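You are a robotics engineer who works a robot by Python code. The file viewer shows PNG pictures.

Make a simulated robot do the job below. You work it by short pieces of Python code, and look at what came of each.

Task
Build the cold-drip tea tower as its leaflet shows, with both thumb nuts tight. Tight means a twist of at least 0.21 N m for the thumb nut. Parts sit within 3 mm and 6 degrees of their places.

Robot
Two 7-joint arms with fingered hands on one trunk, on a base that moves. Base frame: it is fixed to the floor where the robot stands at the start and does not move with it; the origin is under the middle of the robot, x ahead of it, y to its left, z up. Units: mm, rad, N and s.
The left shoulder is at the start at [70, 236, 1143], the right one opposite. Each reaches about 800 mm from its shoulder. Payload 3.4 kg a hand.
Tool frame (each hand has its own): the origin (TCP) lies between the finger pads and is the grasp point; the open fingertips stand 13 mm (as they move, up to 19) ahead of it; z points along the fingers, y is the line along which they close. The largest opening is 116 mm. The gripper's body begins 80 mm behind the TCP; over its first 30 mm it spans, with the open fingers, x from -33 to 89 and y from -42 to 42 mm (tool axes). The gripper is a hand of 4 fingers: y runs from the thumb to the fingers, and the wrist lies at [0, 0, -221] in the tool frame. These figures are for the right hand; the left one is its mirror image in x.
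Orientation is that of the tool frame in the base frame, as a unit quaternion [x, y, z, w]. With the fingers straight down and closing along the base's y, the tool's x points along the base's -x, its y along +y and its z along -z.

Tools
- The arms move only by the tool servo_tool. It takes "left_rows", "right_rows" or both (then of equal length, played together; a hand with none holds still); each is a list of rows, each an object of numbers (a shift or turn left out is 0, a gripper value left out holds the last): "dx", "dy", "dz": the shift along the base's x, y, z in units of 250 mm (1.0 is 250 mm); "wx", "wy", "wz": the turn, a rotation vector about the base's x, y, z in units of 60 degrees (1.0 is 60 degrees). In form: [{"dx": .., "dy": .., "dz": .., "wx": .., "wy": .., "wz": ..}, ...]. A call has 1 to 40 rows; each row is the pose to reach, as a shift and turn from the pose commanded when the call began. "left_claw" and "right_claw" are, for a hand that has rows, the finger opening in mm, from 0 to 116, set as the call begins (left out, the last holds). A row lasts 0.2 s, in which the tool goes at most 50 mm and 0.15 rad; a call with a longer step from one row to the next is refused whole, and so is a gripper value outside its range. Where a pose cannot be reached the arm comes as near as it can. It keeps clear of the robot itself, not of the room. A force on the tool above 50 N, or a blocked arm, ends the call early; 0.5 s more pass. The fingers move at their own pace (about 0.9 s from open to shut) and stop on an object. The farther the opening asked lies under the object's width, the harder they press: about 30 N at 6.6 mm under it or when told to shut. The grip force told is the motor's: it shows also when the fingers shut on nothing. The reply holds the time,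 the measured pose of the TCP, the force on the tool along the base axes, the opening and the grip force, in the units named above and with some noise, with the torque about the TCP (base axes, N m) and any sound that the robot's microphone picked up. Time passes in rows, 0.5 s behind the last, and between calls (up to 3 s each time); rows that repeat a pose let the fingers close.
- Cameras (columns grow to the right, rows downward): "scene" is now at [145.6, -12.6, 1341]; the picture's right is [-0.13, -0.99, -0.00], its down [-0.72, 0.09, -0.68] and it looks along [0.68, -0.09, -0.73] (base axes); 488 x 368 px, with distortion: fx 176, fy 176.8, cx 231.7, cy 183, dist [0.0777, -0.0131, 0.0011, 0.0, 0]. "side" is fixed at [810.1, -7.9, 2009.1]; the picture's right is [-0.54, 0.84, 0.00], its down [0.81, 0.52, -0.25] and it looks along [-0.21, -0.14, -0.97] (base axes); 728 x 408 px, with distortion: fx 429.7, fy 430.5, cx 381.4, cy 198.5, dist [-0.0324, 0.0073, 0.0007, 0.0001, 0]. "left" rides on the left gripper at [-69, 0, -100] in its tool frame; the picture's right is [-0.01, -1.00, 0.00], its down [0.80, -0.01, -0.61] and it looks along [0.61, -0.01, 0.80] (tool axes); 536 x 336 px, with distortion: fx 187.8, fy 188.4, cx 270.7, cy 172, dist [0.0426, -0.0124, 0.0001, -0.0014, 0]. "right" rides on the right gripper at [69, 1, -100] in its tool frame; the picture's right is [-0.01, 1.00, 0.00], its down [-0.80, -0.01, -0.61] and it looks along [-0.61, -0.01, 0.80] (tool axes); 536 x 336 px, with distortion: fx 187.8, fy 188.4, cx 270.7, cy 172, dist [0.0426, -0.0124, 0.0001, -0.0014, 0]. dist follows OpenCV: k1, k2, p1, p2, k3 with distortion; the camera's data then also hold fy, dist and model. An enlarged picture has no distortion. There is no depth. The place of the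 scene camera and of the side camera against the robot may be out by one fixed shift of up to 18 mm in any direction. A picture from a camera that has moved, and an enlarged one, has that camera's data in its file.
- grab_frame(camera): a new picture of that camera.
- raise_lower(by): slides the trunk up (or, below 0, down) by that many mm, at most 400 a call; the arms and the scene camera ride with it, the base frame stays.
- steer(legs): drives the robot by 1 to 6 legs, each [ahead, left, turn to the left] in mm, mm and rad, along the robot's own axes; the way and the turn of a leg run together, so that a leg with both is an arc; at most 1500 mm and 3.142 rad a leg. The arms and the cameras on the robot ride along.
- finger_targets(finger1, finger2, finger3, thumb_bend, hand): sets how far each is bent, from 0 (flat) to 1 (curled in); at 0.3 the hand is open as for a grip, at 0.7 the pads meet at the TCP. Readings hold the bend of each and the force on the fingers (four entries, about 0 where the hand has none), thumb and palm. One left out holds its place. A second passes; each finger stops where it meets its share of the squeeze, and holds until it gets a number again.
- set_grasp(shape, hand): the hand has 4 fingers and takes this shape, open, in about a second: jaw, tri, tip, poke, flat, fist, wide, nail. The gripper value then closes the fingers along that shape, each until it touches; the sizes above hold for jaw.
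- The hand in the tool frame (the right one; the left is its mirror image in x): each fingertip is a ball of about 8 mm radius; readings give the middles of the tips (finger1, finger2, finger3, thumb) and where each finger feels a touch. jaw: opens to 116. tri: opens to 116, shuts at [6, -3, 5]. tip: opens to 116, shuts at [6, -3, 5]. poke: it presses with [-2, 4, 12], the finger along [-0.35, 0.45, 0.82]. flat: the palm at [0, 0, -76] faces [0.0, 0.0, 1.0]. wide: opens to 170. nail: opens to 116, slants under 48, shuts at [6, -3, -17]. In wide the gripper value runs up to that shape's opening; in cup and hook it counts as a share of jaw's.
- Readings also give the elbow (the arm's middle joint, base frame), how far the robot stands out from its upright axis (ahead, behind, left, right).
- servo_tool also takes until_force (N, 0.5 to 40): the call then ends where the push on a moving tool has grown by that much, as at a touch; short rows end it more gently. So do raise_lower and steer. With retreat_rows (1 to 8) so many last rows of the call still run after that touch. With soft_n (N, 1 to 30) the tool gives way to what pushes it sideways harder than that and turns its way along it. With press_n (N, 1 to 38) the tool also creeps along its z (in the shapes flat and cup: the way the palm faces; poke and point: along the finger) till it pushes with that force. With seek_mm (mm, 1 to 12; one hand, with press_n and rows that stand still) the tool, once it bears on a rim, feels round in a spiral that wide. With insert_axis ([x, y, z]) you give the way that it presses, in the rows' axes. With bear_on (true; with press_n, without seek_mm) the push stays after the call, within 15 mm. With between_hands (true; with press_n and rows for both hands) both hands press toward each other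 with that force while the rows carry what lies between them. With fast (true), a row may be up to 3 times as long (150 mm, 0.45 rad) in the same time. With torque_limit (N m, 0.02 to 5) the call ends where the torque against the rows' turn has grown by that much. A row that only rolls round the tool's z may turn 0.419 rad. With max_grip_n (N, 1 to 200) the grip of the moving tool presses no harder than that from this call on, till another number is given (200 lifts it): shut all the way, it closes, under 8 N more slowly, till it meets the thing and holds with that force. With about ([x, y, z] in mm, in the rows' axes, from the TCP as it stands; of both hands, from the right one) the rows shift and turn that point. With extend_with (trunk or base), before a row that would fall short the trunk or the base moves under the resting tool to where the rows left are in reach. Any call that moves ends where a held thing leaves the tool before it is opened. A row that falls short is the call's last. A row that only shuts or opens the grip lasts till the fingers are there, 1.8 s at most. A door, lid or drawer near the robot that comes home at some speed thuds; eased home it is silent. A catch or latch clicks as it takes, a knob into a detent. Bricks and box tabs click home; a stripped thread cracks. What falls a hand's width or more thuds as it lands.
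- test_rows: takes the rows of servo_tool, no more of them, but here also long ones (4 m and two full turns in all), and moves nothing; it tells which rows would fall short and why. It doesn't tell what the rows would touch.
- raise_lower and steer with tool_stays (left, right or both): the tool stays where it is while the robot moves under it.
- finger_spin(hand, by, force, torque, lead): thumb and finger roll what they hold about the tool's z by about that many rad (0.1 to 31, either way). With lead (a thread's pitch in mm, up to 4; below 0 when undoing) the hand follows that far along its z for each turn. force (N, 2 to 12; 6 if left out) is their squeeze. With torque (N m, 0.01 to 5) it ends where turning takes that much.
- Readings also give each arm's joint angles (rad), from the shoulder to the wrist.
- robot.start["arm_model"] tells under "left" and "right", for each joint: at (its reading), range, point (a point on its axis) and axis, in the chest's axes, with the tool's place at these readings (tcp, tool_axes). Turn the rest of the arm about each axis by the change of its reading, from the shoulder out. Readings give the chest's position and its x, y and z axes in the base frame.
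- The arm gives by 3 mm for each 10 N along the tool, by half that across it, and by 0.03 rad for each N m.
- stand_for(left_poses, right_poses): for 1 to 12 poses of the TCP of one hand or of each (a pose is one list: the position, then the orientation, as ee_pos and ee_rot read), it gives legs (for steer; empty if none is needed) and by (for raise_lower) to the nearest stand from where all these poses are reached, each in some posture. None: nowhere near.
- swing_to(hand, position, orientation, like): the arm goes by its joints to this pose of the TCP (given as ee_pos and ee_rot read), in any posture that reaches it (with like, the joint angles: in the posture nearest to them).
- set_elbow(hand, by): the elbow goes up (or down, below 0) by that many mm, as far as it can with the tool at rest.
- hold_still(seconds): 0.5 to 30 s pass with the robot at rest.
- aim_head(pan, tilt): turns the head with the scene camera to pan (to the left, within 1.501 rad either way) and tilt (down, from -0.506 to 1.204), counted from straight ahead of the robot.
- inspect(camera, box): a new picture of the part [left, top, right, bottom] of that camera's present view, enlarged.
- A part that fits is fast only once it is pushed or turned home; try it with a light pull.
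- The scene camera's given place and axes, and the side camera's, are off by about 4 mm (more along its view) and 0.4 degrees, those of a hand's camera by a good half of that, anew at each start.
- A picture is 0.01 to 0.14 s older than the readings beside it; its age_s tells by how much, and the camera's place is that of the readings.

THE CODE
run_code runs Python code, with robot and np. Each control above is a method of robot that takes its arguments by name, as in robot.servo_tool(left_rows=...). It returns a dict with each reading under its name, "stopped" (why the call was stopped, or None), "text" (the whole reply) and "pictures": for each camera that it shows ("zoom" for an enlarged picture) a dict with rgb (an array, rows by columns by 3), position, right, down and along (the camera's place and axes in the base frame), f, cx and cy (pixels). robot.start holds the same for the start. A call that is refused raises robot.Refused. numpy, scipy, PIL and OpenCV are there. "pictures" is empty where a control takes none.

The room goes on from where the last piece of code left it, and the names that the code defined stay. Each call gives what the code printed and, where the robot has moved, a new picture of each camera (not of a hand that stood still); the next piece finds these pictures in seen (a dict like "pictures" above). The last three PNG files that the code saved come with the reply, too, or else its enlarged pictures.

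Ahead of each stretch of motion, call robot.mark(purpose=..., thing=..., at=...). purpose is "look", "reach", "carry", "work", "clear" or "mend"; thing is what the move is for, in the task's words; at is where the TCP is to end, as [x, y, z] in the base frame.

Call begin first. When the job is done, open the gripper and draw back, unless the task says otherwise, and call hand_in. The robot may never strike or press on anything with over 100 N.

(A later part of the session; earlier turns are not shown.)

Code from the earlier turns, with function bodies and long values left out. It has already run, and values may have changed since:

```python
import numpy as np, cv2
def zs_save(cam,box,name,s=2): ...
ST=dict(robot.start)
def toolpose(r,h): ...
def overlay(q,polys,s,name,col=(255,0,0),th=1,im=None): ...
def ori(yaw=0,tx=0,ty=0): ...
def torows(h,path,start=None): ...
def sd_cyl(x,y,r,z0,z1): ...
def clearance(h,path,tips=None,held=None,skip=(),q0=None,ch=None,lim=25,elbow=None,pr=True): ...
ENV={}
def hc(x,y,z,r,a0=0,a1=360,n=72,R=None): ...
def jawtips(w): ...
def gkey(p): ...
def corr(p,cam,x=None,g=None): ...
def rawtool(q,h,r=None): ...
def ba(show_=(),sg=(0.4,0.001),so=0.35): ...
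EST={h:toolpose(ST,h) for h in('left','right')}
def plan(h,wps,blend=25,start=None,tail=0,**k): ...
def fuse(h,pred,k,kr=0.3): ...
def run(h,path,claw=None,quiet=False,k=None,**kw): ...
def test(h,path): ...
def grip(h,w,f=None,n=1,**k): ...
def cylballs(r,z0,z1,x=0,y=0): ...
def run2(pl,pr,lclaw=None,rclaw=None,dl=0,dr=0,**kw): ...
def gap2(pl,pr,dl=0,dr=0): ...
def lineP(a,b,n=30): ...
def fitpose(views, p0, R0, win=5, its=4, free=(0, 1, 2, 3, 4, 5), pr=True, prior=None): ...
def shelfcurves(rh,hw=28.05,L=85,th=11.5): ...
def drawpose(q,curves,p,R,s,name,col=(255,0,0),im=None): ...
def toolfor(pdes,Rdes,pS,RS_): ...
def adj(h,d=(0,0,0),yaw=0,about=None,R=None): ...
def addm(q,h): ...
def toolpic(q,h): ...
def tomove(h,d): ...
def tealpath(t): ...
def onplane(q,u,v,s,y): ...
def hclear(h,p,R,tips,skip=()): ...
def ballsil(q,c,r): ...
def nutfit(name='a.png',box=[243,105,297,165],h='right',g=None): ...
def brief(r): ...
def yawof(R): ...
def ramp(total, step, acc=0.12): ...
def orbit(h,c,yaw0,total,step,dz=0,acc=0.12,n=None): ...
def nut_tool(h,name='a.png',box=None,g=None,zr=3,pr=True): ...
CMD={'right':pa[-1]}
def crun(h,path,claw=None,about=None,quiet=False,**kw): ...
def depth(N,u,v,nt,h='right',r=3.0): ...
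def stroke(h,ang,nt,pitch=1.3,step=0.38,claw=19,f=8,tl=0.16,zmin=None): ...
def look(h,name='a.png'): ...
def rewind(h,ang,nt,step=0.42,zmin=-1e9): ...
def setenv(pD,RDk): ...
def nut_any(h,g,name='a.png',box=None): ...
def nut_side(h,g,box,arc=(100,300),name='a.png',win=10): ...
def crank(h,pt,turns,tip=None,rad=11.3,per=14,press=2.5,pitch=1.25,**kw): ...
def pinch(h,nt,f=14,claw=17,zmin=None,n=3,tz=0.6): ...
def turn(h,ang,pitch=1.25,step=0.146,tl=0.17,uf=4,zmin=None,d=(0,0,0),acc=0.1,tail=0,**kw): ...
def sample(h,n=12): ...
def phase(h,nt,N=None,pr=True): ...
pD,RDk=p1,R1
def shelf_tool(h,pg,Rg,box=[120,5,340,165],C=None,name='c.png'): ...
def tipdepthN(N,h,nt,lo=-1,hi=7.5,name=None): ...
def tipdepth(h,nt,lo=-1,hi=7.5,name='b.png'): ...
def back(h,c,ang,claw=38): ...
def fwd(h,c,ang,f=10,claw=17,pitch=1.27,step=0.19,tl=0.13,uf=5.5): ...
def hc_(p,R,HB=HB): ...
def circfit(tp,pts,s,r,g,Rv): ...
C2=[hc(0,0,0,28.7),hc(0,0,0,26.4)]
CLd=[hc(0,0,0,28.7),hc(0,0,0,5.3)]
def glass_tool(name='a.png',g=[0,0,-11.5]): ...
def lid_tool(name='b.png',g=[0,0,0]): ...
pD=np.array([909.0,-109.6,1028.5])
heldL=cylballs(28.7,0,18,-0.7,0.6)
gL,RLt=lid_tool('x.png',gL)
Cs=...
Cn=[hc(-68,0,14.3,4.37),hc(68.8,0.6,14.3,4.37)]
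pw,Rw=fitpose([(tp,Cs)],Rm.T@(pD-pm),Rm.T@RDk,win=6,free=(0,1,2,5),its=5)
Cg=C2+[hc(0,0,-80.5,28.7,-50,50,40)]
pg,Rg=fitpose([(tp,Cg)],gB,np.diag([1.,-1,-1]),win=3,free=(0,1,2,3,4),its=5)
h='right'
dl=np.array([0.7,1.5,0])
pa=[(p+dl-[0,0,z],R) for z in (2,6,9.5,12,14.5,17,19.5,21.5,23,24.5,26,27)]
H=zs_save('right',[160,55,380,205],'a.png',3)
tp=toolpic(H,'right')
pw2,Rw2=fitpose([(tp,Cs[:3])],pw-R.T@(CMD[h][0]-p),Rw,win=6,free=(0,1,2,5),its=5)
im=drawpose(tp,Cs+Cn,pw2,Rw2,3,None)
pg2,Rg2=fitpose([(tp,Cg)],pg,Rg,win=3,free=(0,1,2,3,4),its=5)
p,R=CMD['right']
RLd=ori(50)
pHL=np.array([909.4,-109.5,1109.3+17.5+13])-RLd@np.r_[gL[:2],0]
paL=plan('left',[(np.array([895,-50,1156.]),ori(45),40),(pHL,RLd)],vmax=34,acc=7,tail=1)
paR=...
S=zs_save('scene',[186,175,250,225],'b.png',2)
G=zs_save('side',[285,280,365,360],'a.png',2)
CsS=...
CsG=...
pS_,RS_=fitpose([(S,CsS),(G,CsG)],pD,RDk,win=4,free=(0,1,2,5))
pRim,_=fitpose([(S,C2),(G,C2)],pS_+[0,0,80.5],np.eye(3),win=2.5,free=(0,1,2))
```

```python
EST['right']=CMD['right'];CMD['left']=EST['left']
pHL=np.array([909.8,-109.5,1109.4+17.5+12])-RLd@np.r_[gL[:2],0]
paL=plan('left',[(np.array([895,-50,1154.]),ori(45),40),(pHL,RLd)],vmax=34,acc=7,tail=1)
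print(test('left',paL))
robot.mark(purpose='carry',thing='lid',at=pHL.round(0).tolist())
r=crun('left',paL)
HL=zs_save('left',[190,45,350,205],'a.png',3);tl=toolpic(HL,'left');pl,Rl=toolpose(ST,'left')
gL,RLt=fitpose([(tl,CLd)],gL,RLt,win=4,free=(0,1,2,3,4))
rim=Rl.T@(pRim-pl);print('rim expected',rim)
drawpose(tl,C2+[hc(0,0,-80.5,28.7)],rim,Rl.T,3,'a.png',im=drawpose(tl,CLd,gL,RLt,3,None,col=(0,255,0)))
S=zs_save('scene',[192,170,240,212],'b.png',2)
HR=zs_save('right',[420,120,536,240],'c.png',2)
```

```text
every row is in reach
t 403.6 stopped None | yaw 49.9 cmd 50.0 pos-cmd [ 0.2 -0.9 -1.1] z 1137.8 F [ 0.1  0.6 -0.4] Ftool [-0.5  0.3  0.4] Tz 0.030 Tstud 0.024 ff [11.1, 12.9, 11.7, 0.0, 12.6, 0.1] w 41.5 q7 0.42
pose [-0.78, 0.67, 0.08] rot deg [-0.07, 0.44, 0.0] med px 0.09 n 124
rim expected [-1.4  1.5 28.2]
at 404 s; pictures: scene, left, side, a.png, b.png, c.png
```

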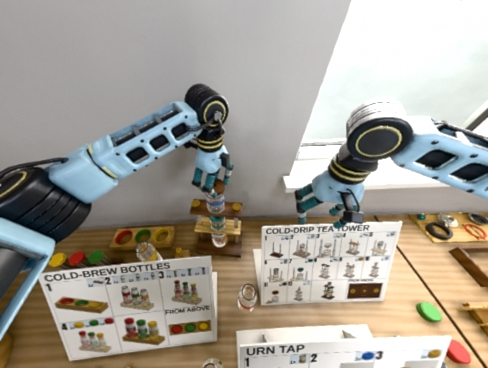

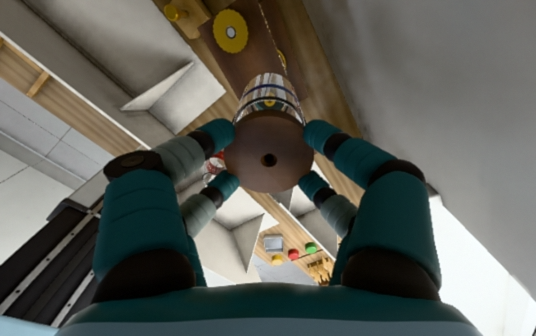

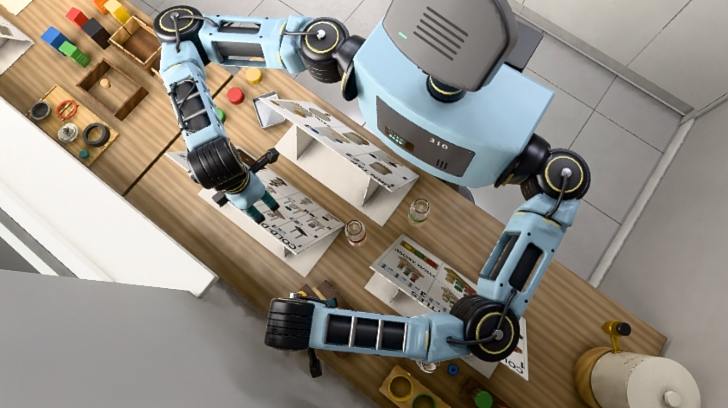

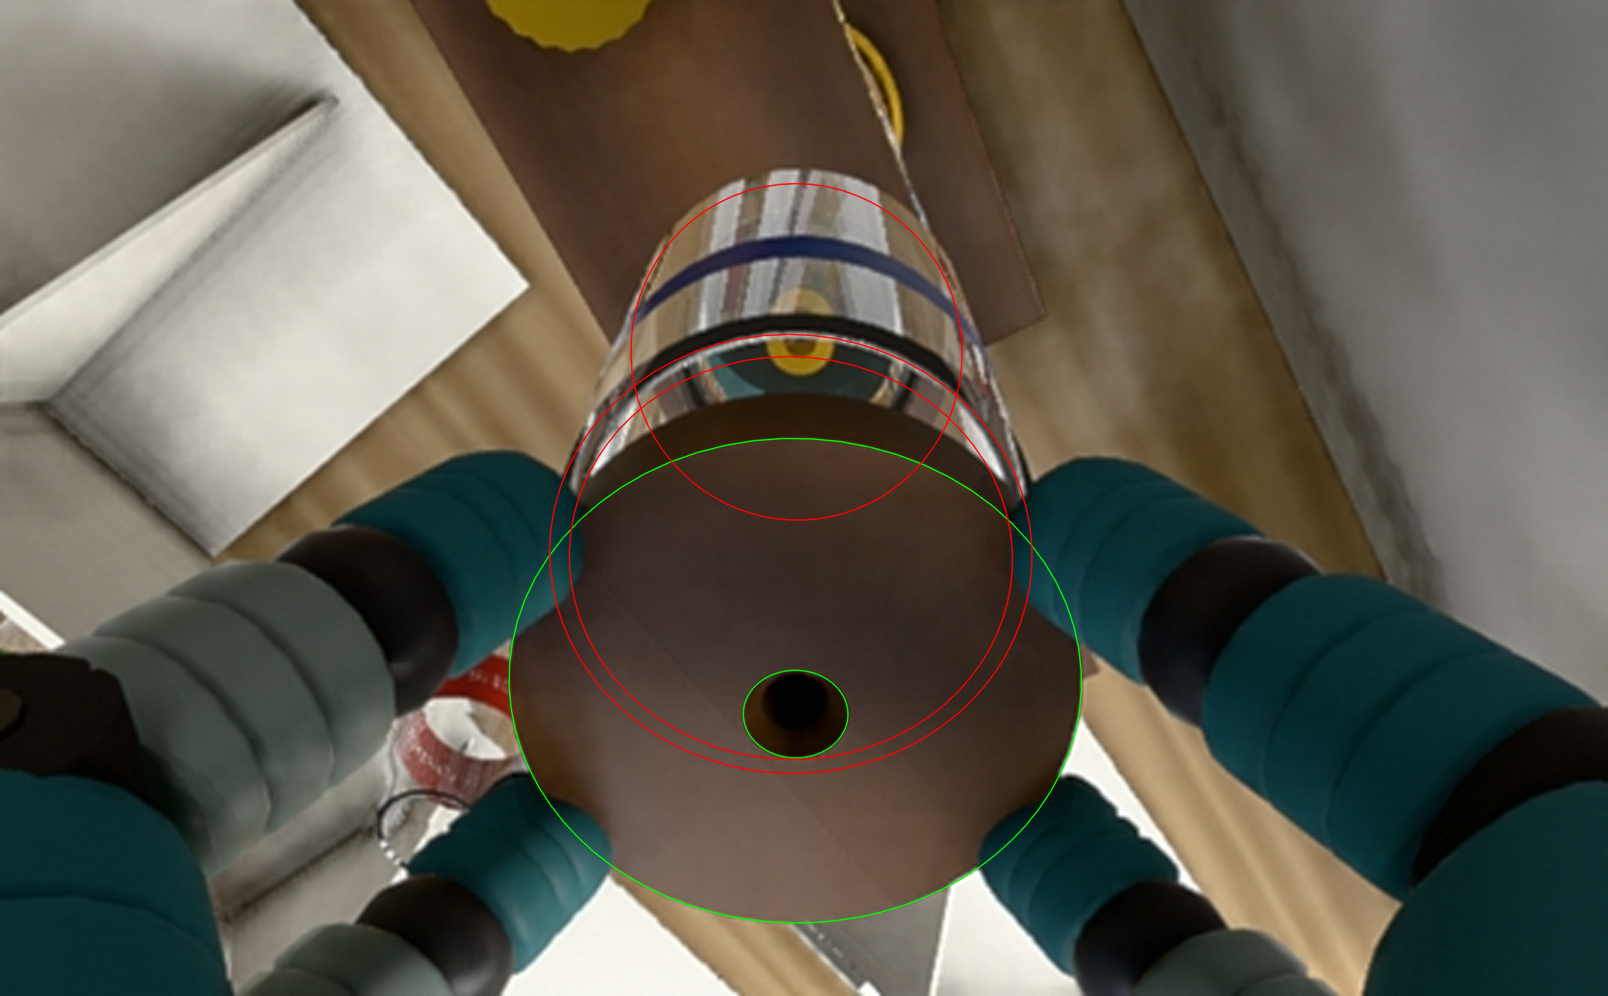

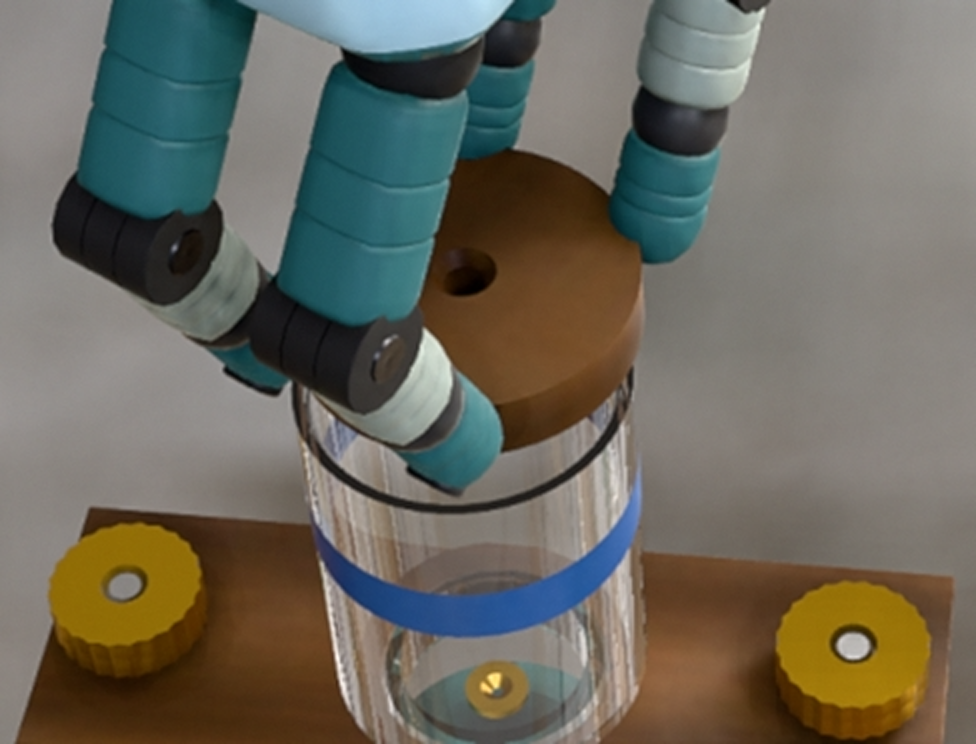

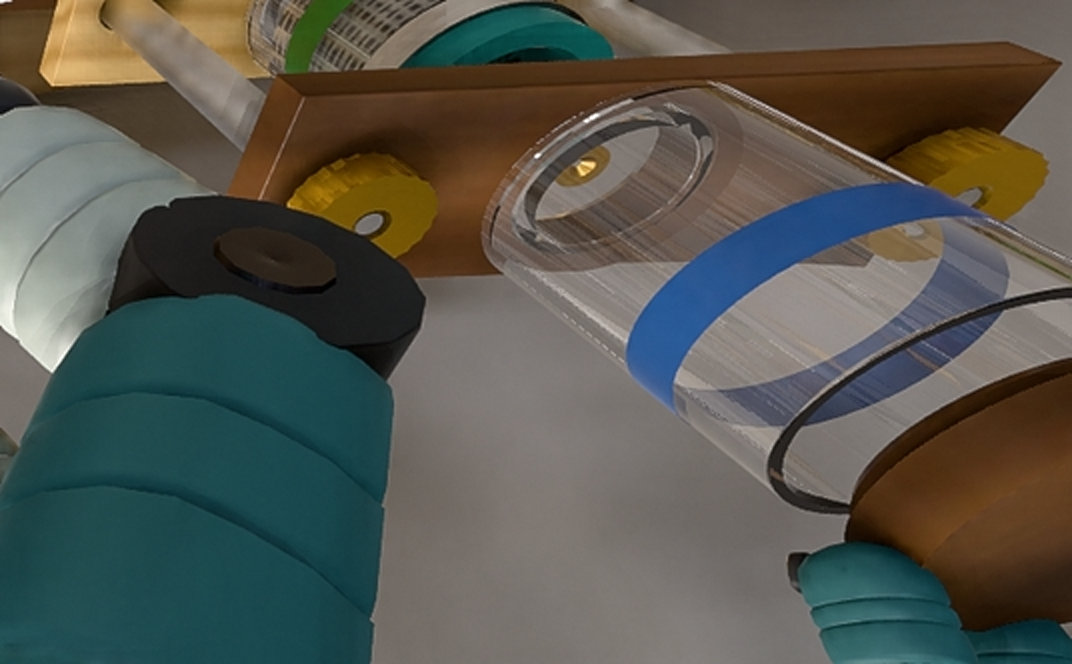

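```python
Ca=[hc(0,0,0,28.7,180-55,180+55,50),hc(0,0,0,26.3,180-50,180+50,50)]
Rt=np.diag([1.,-1,-1]);res=[]
def transverse(q,c,g,R,win=4):
    # fit in the picture's plane only
    cc=corr(q,q['cam']);d=g-np.array(cc['position']);d/=np.linalg.norm(d);a=np.cross([0,0,1.],d);a/=np.linalg.norm(a);b=np.cross(d,a);M=np.stack([a,b,d])
    q2=dict(cc);q2['cam']='none';q2['rgb']=q['rgb']
    for k in('position','right','down','along'): q2[k]=M@np.array(cc[k])
    p,_=fitpose([(q2,c)],M@g,M@R,win=win,free=(0,1),its=5);return M.T@p,M
CrS=[hc(0,0,0,28.7,110,260,60),hc(0,0,0,26.3,120,250,60)]
rS,M=transverse(S,CrS,pRim,np.eye(3))
ClS=[hc(0,0,0,28.7,205,365,70),hc(0,0,0,5.3,170,400,40)]
lS,M2=transverse(S,ClS,pl+Rl@gL+[1,1.5,0],np.eye(3),win=6)
im=drawpose(S,CrS,rS,np.eye(3),2,None);drawpose(S,ClS,lS,np.eye(3),2,'b.png',col=(0,255,0),im=im)
for z in (26,28,30,32):
    rt,_=fitpose([(tl,Ca)],np.array([-3.7+(z-28)*0.3,0.6,z]),Rt,win=3,free=(0,1),its=4,pr=False)
    d=Rl@(rt-gL);print(z,rt.round(2),'rim-lid (base)',d.round(2),'scene residual',(M@(d-(rS-lS)))[:2].round(2))
rt,_=fitpose([(tl,Ca)],np.array([-3.7,0.6,28]),Rt,win=3,free=(0,1,2),its=4)
drawpose(tl,Ca+[hc(0,0,-80.5,28.7)],rt,Rt,3,'a.png')
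```

```text
pose [-135.54, 1410.42, -250.3] rot deg [0.0, 0.0, 0.0] med px 0.11 n 71
pose [-135.54, 1439.11, -217.2] rot deg [0.0, 0.0, 0.0] med px 0.35 n 31
26 [-4.   0.7 26. ] rim-lid (base) [  2.1   2.5 -25.9] scene residual [3.7 4.5]
28 [-3.6  0.7 28. ] rim-lid (base) [  1.8   2.2 -27.9] scene residual [3.3 2.9]
30 [-3.1  0.8 30. ] rim-lid (base) [  1.4   1.8 -29.9] scene residual [3.  1.3]
32 [-2.6  0.8 32. ] rim-lid (base) [  1.1   1.5 -31.9] scene residual [ 2.7 -0.2]
pose [-2.3, 0.82, 34.54] rot deg [0.0, 0.0, 0.0] med px 0.36 n 80
at 404 s; pictures: b.png, a.png
```

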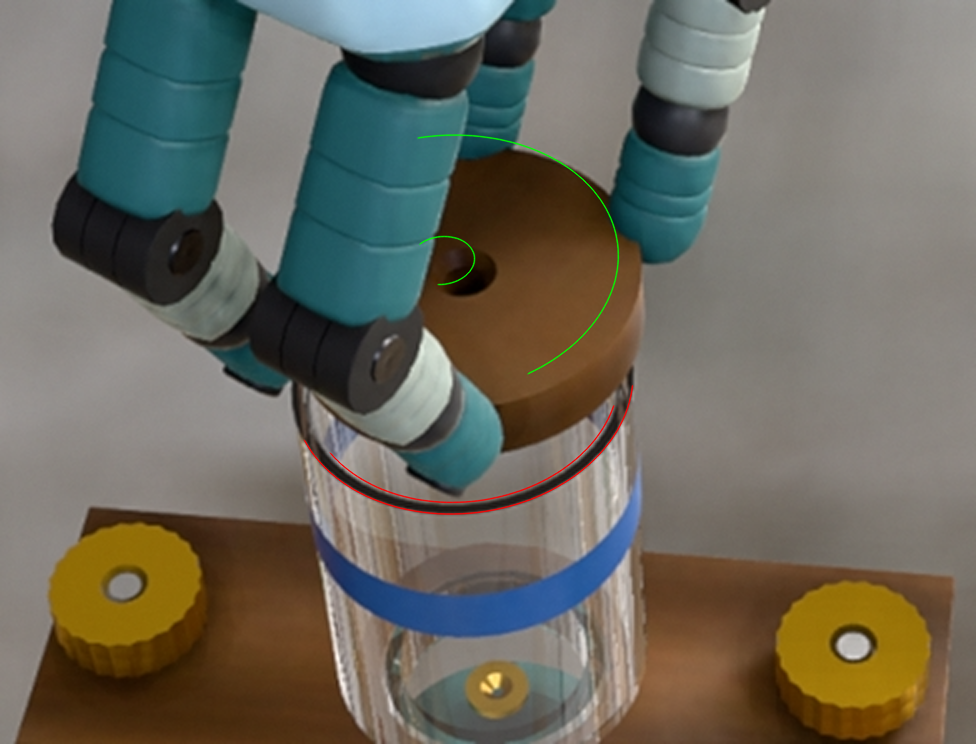

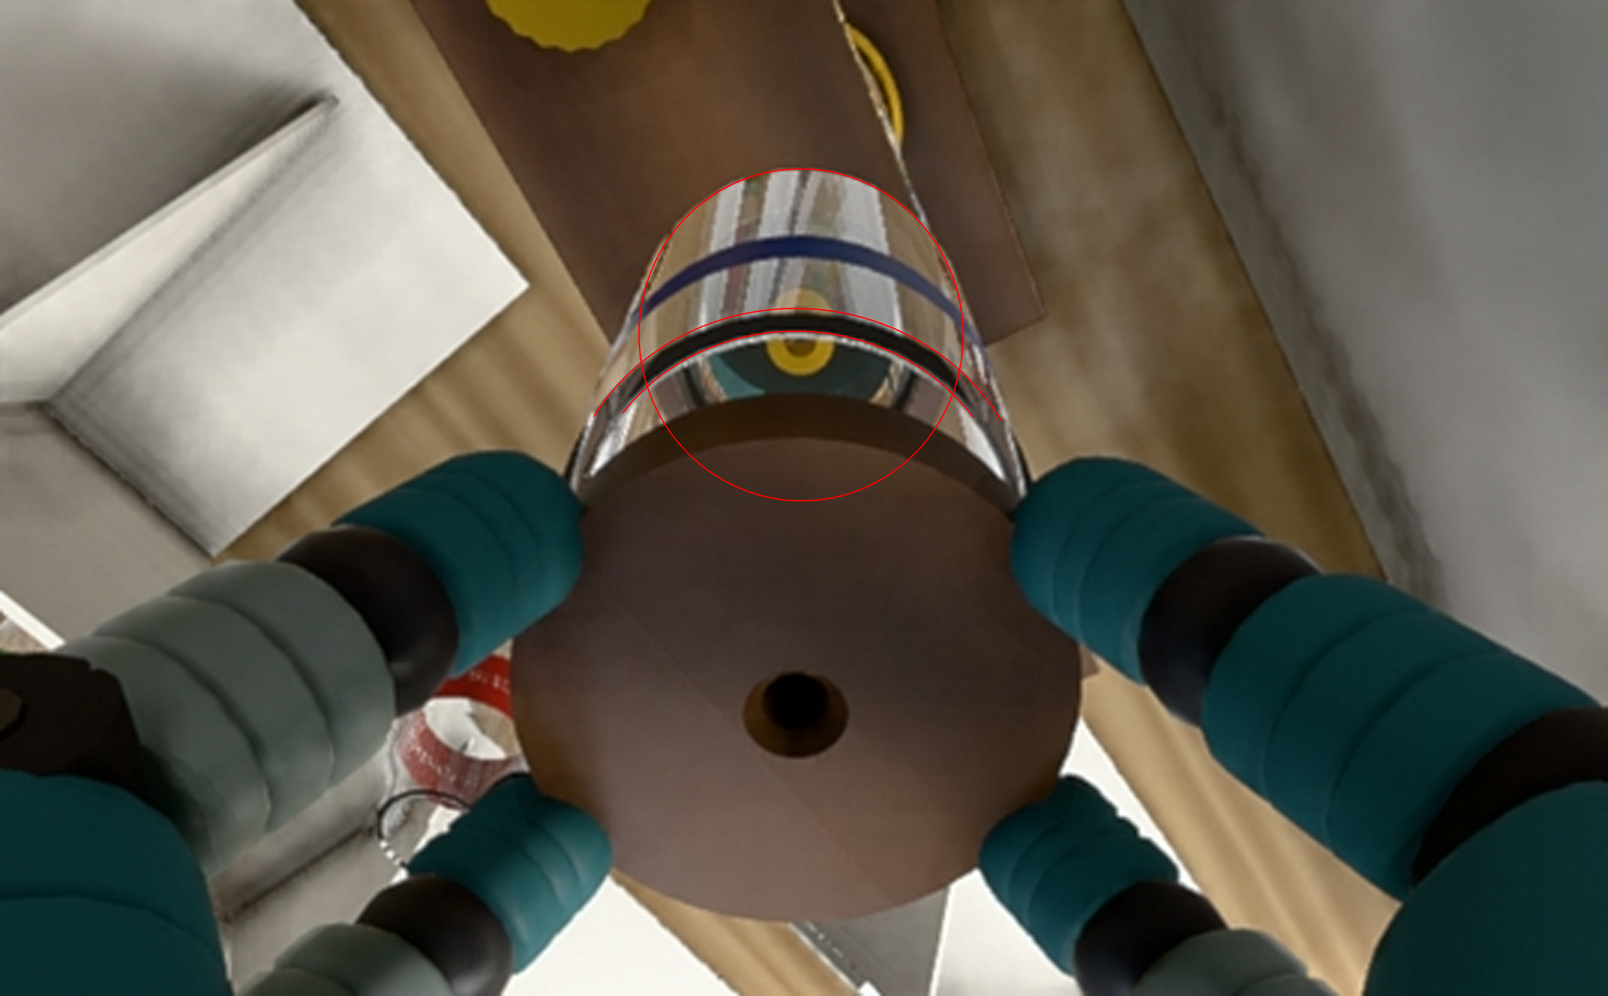

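```python
lS,M2=transverse(S,[hc(0,0,0,28.7,205,285,50),hc(0,0,0,28.7,310,338,20),hc(0,0,0,5.3,170,400,40)],lS-M[0]*3.45-M[1]*1.8,np.eye(3),win=3)
im=drawpose(S,CrS,rS,np.eye(3),2,None);drawpose(S,ClS+[hc(0,0,-11.5,28.7,190,270)],lS,np.eye(3),2,'b.png',col=(0,255,0),im=im)
for z in (28,29,30,31):
    rt,_=fitpose([(tl,Ca)],np.array([-3.7+(z-28)*0.3,0.6,z]),Rt,win=3,free=(0,1),its=4,pr=False)
    d=Rl@(rt-gL);print(z,rt.round(2),'rim-lid (base)',d.round(2),'scene residual',(M@(d-(rS-lS)))[:2].round(2))
print(M)
```

```text
pose [-131.91, 1436.85, -220.99] rot deg [0.0, 0.0, 0.0] med px 0.29 n 102
28 [-3.6  0.7 28. ] rim-lid (base) [  1.8   2.2 -27.9] scene residual [-0.2  0.5]
29 [-3.3  0.8 29. ] rim-lid (base) [  1.6   2.  -28.9] scene residual [-0.3 -0.3]
30 [-3.1  0.8 30. ] rim-lid (base) [  1.4   1.8 -29.9] scene residual [-0.5 -1.1]
31 [-2.8  0.8 31. ] rim-lid (base) [  1.3   1.7 -30.9] scene residual [-0.7 -1.8]
[[-0.   1.   0. ]
 [ 0.8  0.   0.7]
 [ 0.7  0.  -0.8]]
at 404 s; pictures: b.png
```

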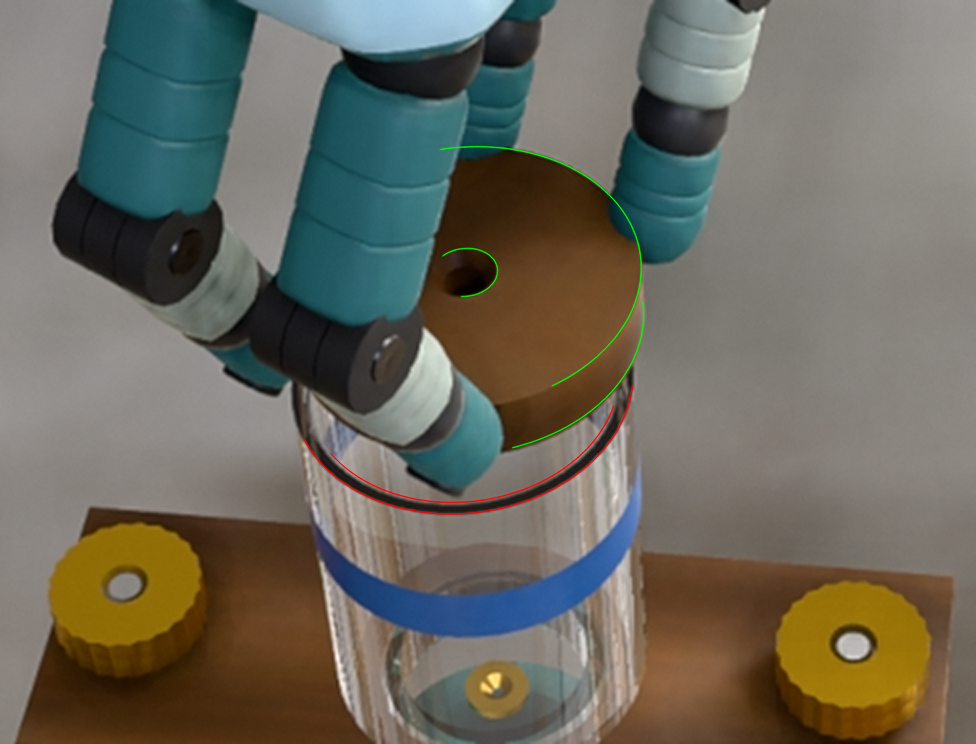

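```python
h='left';p,R=CMD[h];dl=np.array([1.8,2.3,0])
robot.mark(purpose='carry',thing='lid',at=(p+dl-[0,0,17]).round(0).tolist())
pa=[(p+dl-[0,0,z],R) for z in (1.5,5,8,10,12,14,15.5,17,18.5,20)]
r=crun(h,pa,until_force=3);print('down by',(p-CMD[h][0])[2])
S=zs_save('scene',[192,170,240,212],'b.png',2)
rS,M=transverse(S,[hc(0,0,0,28.7,195,250,30)],rS,np.eye(3),win=2)
lS2,M2=transverse(S,[hc(0,0,0,28.7,205,285,50),hc(0,0,0,28.7,310,338,20),hc(0,0,0,5.3,170,400,40)],lS+CMD[h][0]-p,np.eye(3),win=5)
print('lid - rim in picture',(M@(lS2-rS))[:2],'expected',(M@[0,0,12])[:2])
HL=zs_save('left',[190,45,350,205],'a.png',3)
HR=zs_save('right',[440,130,536,230],'c.png',2)
```

```text
t 406.1 stopped stopped in row 10 (left hand): the force on the tool changed by as much as was asked; the commanded pose now lies on the row's line, as far along as the tool got | yaw 49.9 cmd 50.0 pos-cmd [ 0.3 -0.1 -0. ] z 1121.8 F [-0.7  0.  -0.5] Ftool [0.5 0.5 0.5] Tz 0.000 Tstud -0.010 ff [11.4, 13.1, 11.9, 0.0, 12.5, 0.0] w 41.4 q7 0.41
down by 17.075000000000045
pose [-135.9, 1410.62, -250.87] rot deg [0.0, 0.0, 0.0] med px 0.07 n 30
pose [-135.36, 1422.72, -236.83] rot deg [0.0, 0.0, 0.0] med px 0.27 n 102
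lid - rim in picture [0.4 8.5] expected [0.  7.8]
at 406 s; pictures: scene, left, side, b.png, a.png, c.png
```

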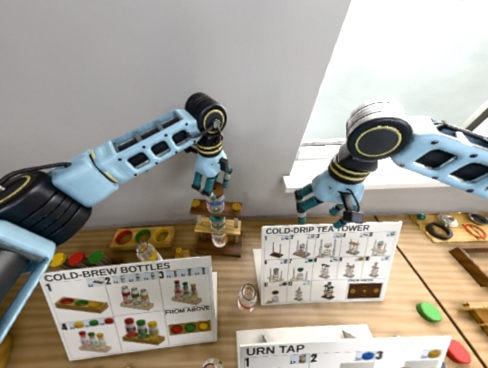

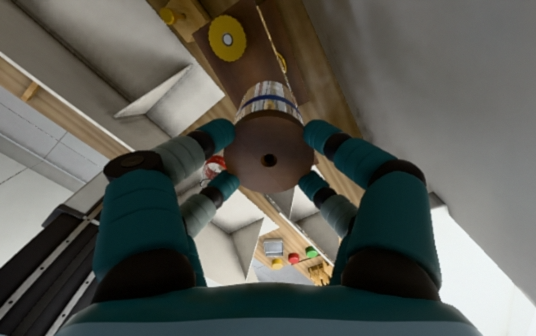

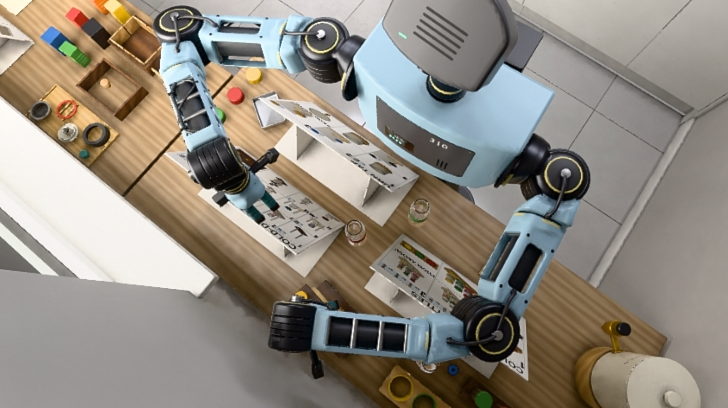

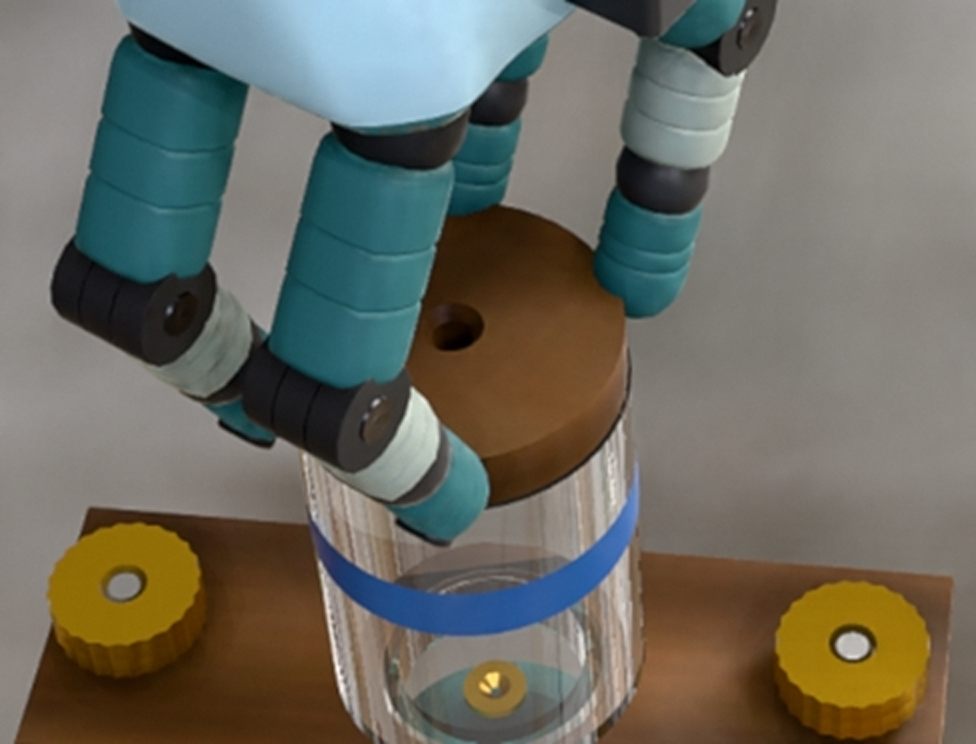

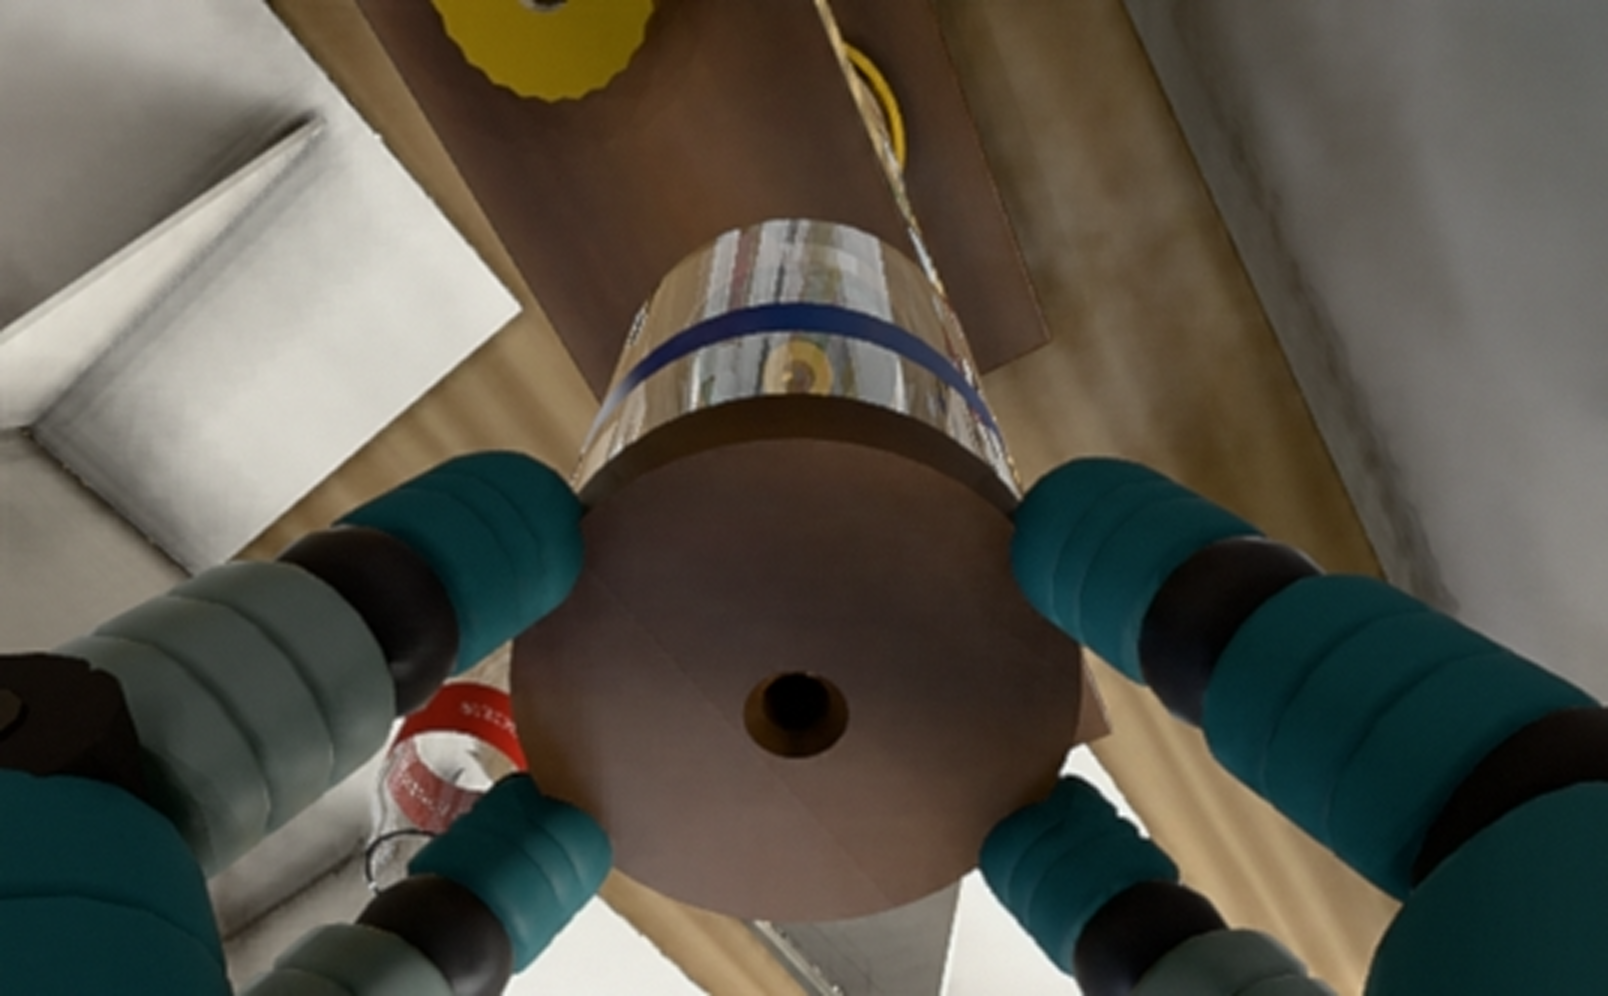

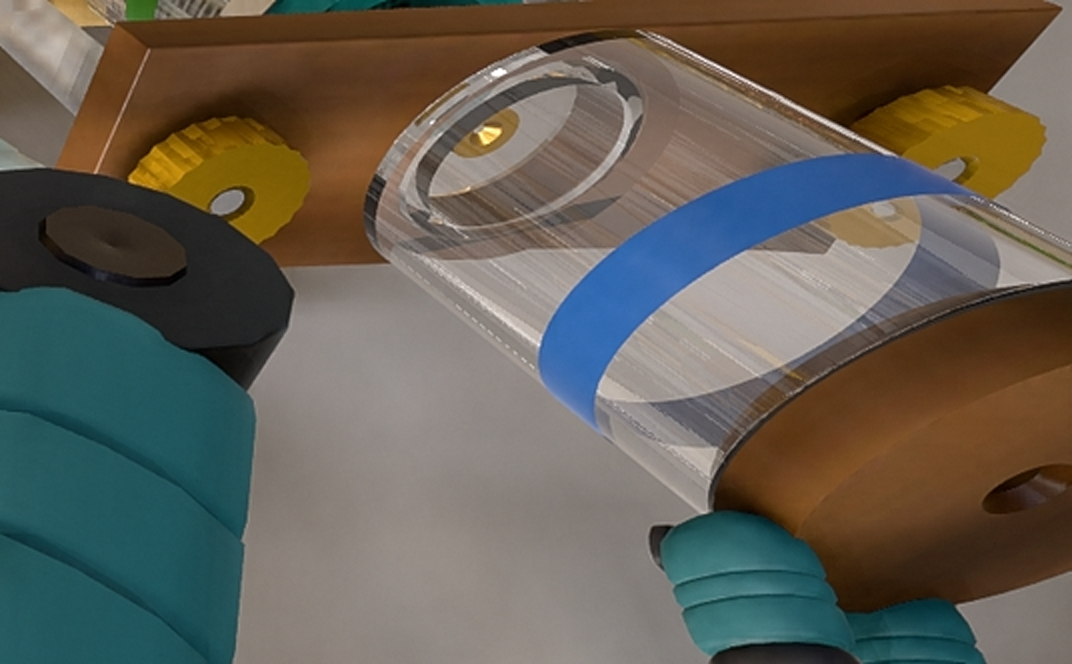

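```python
print([np.round(j['range'],2).tolist() for j in robot.start['arm_model']['left']['joints']] if 'joints' in robot.start['arm_model']['left'] else robot.start['arm_model']['left'].keys())
S=zs_save('scene',[165,235,200,268],'a.png',2);HR=zs_save('right',[410,10,510,85],'b.png',3)
pPin=np.array([850,41.2,881.])
for q,n,s in((S,'a.png',2),(HR,'b.png',3)): overlay(q,[hc(*pPin,9),hc(pPin[0],pPin[1],866,9),hc(pPin[0],pPin[1],812.5,3.3)],s,n)
ENV['blue']=sd_cyl(909.8,-109.5,28.7,1028.5,1121.6)
for yaw in (30,40,50,55,60,65,-90,105):
    R=ori(yaw);pg=pPin-[0,0,2]-R@np.array([-19,0,0])
    pa=[(pg+[0,0,dz],R) for dz in (220,180,150,120,90,60,30,0)]
    Q,res=clearance('left',pa,tips=jawtips(30),skip=('table','pin'),lim=40,pr=False)
    print(yaw,sorted([(v[0],k[0],k[1],v[1]) for k,v in res.items()])[:4],np.round(Q[-1],2))
R=ori(55);pt_=np.array([909.8,-109.5,1255])-R@np.array([-19,0,0])
p,R0=CMD['left'];print(robot.test_rows(left_rows=torows('left',[(pt_,R)],CMD['left']))['text'].split('\n')[0])
clearance('left',[(pt_,R)],lim=60)
```

```text
dict_keys(['at', 'range', 'point', 'axis', 'slides', 'tcp', 'tool_axes'])
30 [(20.1, 'stub', 'leafB', 6), (21.3, 'fingers', 'leafB', 4), (23.7, 'palm', 'leafB', 6), (25.1, 'fingers', 'light', 7)] [ 1.   0.7 -1.5  1.7 -2.1  1.3  0. ]
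40 [(19.7, 'fingers', 'leafB', 4), (23.5, 'fingers', 'light', 7), (23.9, 'palm', 'leafB', 6), (24.5, 'fingers', 'dark', 4)] [ 1.   0.7 -1.5  1.7 -2.1  1.4  0.2]
50 [(19.7, 'fingers', 'leafB', 4), (25.1, 'fingers', 'light', 7), (25.7, 'palm', 'leafB', 6), (26.1, 'fingers', 'dark', 4)] [ 1.   0.7 -1.5  1.7 -2.1  1.4  0.4]
55 [(20.3, 'fingers', 'leafB', 4), (24.9, 'fingers', 'light', 7), (25.9, 'fingers', 'dark', 4), (27.2, 'palm', 'leafB', 6)] [ 1.   0.7 -1.5  1.7 -2.1  1.4  0.5]
60 [(20.5, 'fingers', 'light', 7), (21.1, 'fingers', 'leafB', 4), (21.7, 'fingers', 'dark', 4), (29.1, 'palm', 'leafB', 6)] [ 1.   0.7 -1.5  1.7 -2.1  1.4  0.5]
65 [(16.3, 'fingers', 'light', 7), (17.7, 'fingers', 'dark', 4), (22.4, 'fingers', 'leafB', 4), (31.3, 'palm', 'leafB', 6)] [ 1.   0.6 -1.5  1.7 -2.1  1.4  0.6]
-90 [(30.1, 'fingers', 'leafB', 4), (38.1, 'cam', 'dark', 6), (39.3, 'fingers', 'ybottle', 7)] [ 1.1  0.7 -1.6  1.7 -2.   1.3 -2.1]
105 [(20.7, 'palm', 'dark', 5), (22.1, 'stub', 'dark', 7), (24.4, 'fingers', 'dark', 5), (25.8, 'fingers', 'light', 7)] [ 1.   0.6 -1.4  1.6 -2.1  1.4  1.3]
every row is in reach
rows 1 ik err 0.0 q end [1.7, 0.04, -1.17, 1.13, -1.63, 1.99, 0.49] elbow [ 748.4  109.9 1353.5]
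   []
at 406 s; pictures: scene, side, a.png, b.png
```

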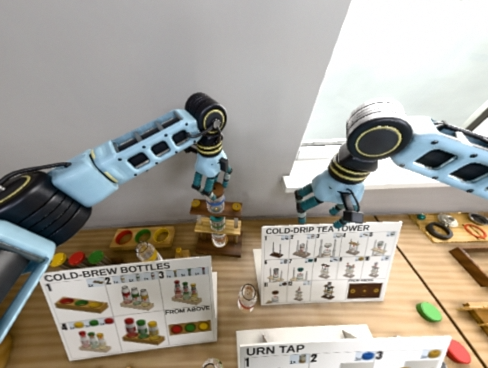

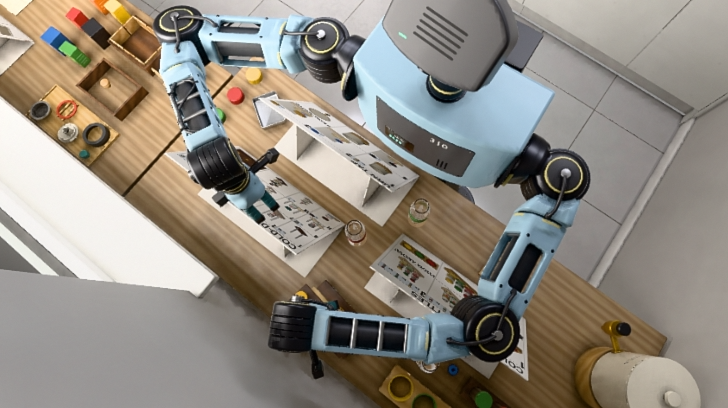

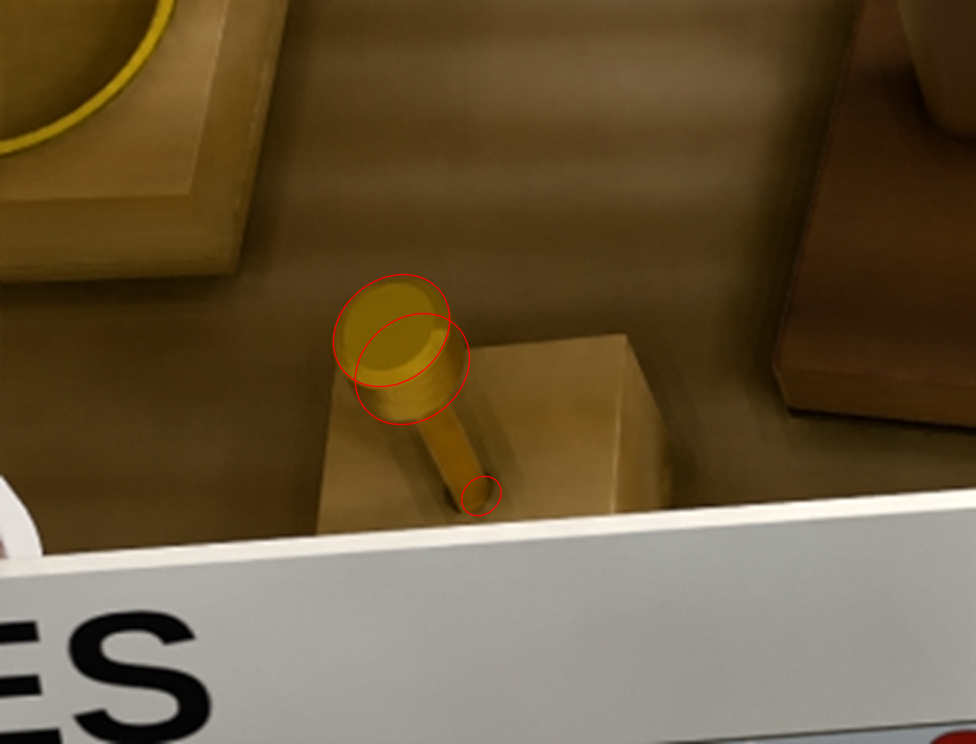

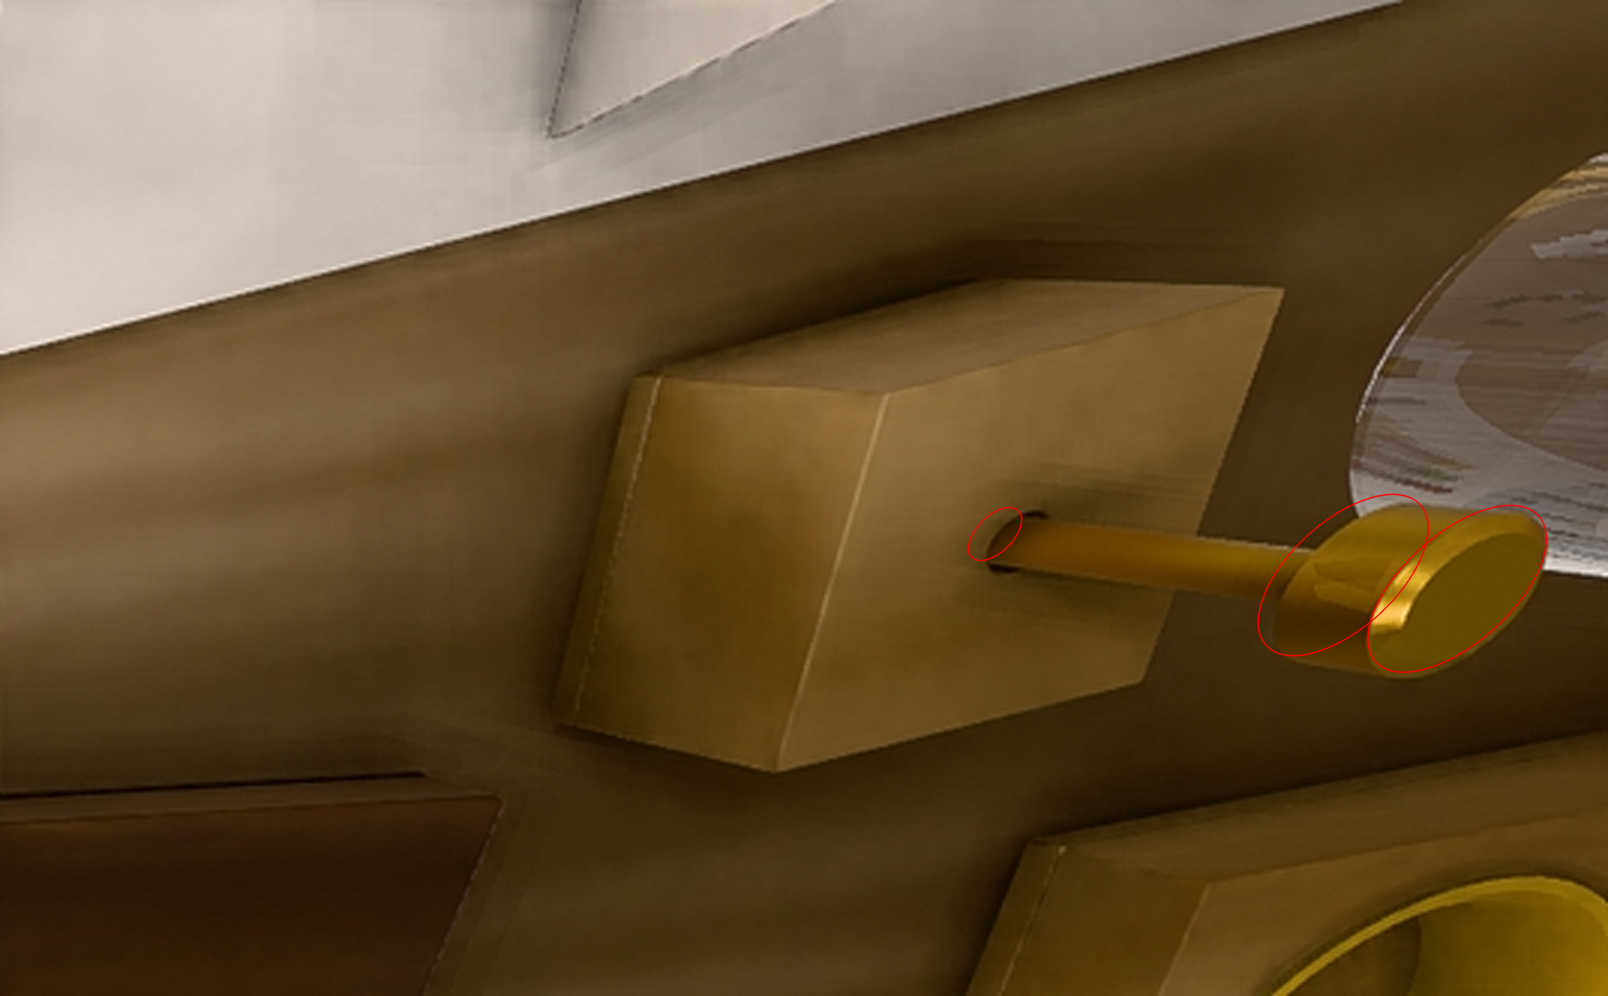

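```python
h='left';p,R=CMD[h];RP=ori(52)
pP=pPin-RP@np.array([-19,0,32.])
pa1=plan('left',[(p+[0,0,42],R,18),(np.array([880,0,1150.]),RP)],vmax=34,acc=9,start=CMD[h])
pa2=plan('left',[(np.array([852,45,1100.]),RP,40),(np.array([850,42,990.]),RP,30),(pP,RP)],vmax=34,acc=8,tail=1,start=pa1[-1])
Q1,res1=clearance('left',pa1,tips=jawtips(58),lim=40);Q2,res2=clearance('left',pa2,tips=jawtips(30),lim=40,q0=Q1[-1])
assert min(v[0] for k,v in res2.items() if k[1]!='pin')>17
robot.mark(purpose='clear',thing='lid',at=pa1[-1][0].round(0).tolist())
r=crun(h,[(p,R)]*2+pa1,claw=58)
robot.mark(purpose='reach',thing='brass pin',at=pP.round(0).tolist())
r=crun(h,pa2,claw=30)
N=zs_save(h,[236,65,304,135],'a.png',3);tp=toolpic(N,h);pl,Rl=toolpose(ST,h)
g=Rl.T@(pPin-pl);print(g);overlay(tp,[hc(*g,9),hc(*g,7.3)],3,'a.png')
S=zs_save('scene',[186,170,250,225],'b.png',2)
```

```text
rows 8 ik err 0.0 q end [1.43, 0.55, -1.2, 1.69, -1.66, 1.88, 0.44] elbow [ 724.1  246.6 1282.6]
   [(3.2, 'fingers', 'blue', 0)]
rows 13 ik err 0.0 q end [1.01, 0.68, -1.44, 1.76, -2.04, 1.43, 0.42] elbow [ 674.9  277.8 1189.4]
   [(22.5, 'fingers', 'dark', 7), (22.6, 'fingers', 'pin', 12), (25.5, 'fingers', 'leafB', 7), (26.4, 'palm', 'leafB', 11), (36.5, 'palm', 'dark', 12), (39.1, 'stub', 'leafB', 12), (39.5, 'fingers', 'light', 11)]
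t 409.4 stopped None | yaw 52.0 cmd 52.0 pos-cmd [-0.9 -0.7  0. ] z 1150.0 F [-0.3 -0.1 -0.1] Ftool [0.3 0.2 0.1] Tz 0.000 Tstud -0.003 ff [0.0, 0.0, 0.1, 0.1, 0.0, 0.0] w 58.0 q7 0.45
t 412.9 stopped None | yaw 51.8 cmd 52.0 pos-cmd [-0.1 -0.7  0.5] z 913.5 F [ 0.5  0.2 -0.3] Ftool [-0.5 -0.3  0.3] Tz -0.030 Tstud -0.025 ff [0.0, 0.0, 0.0, 0.0, 0.0, 0.0] w 30.7 q7 0.46
[-19.6   0.4  32.5]
at 413 s; pictures: scene, left, side, a.png, b.png
```

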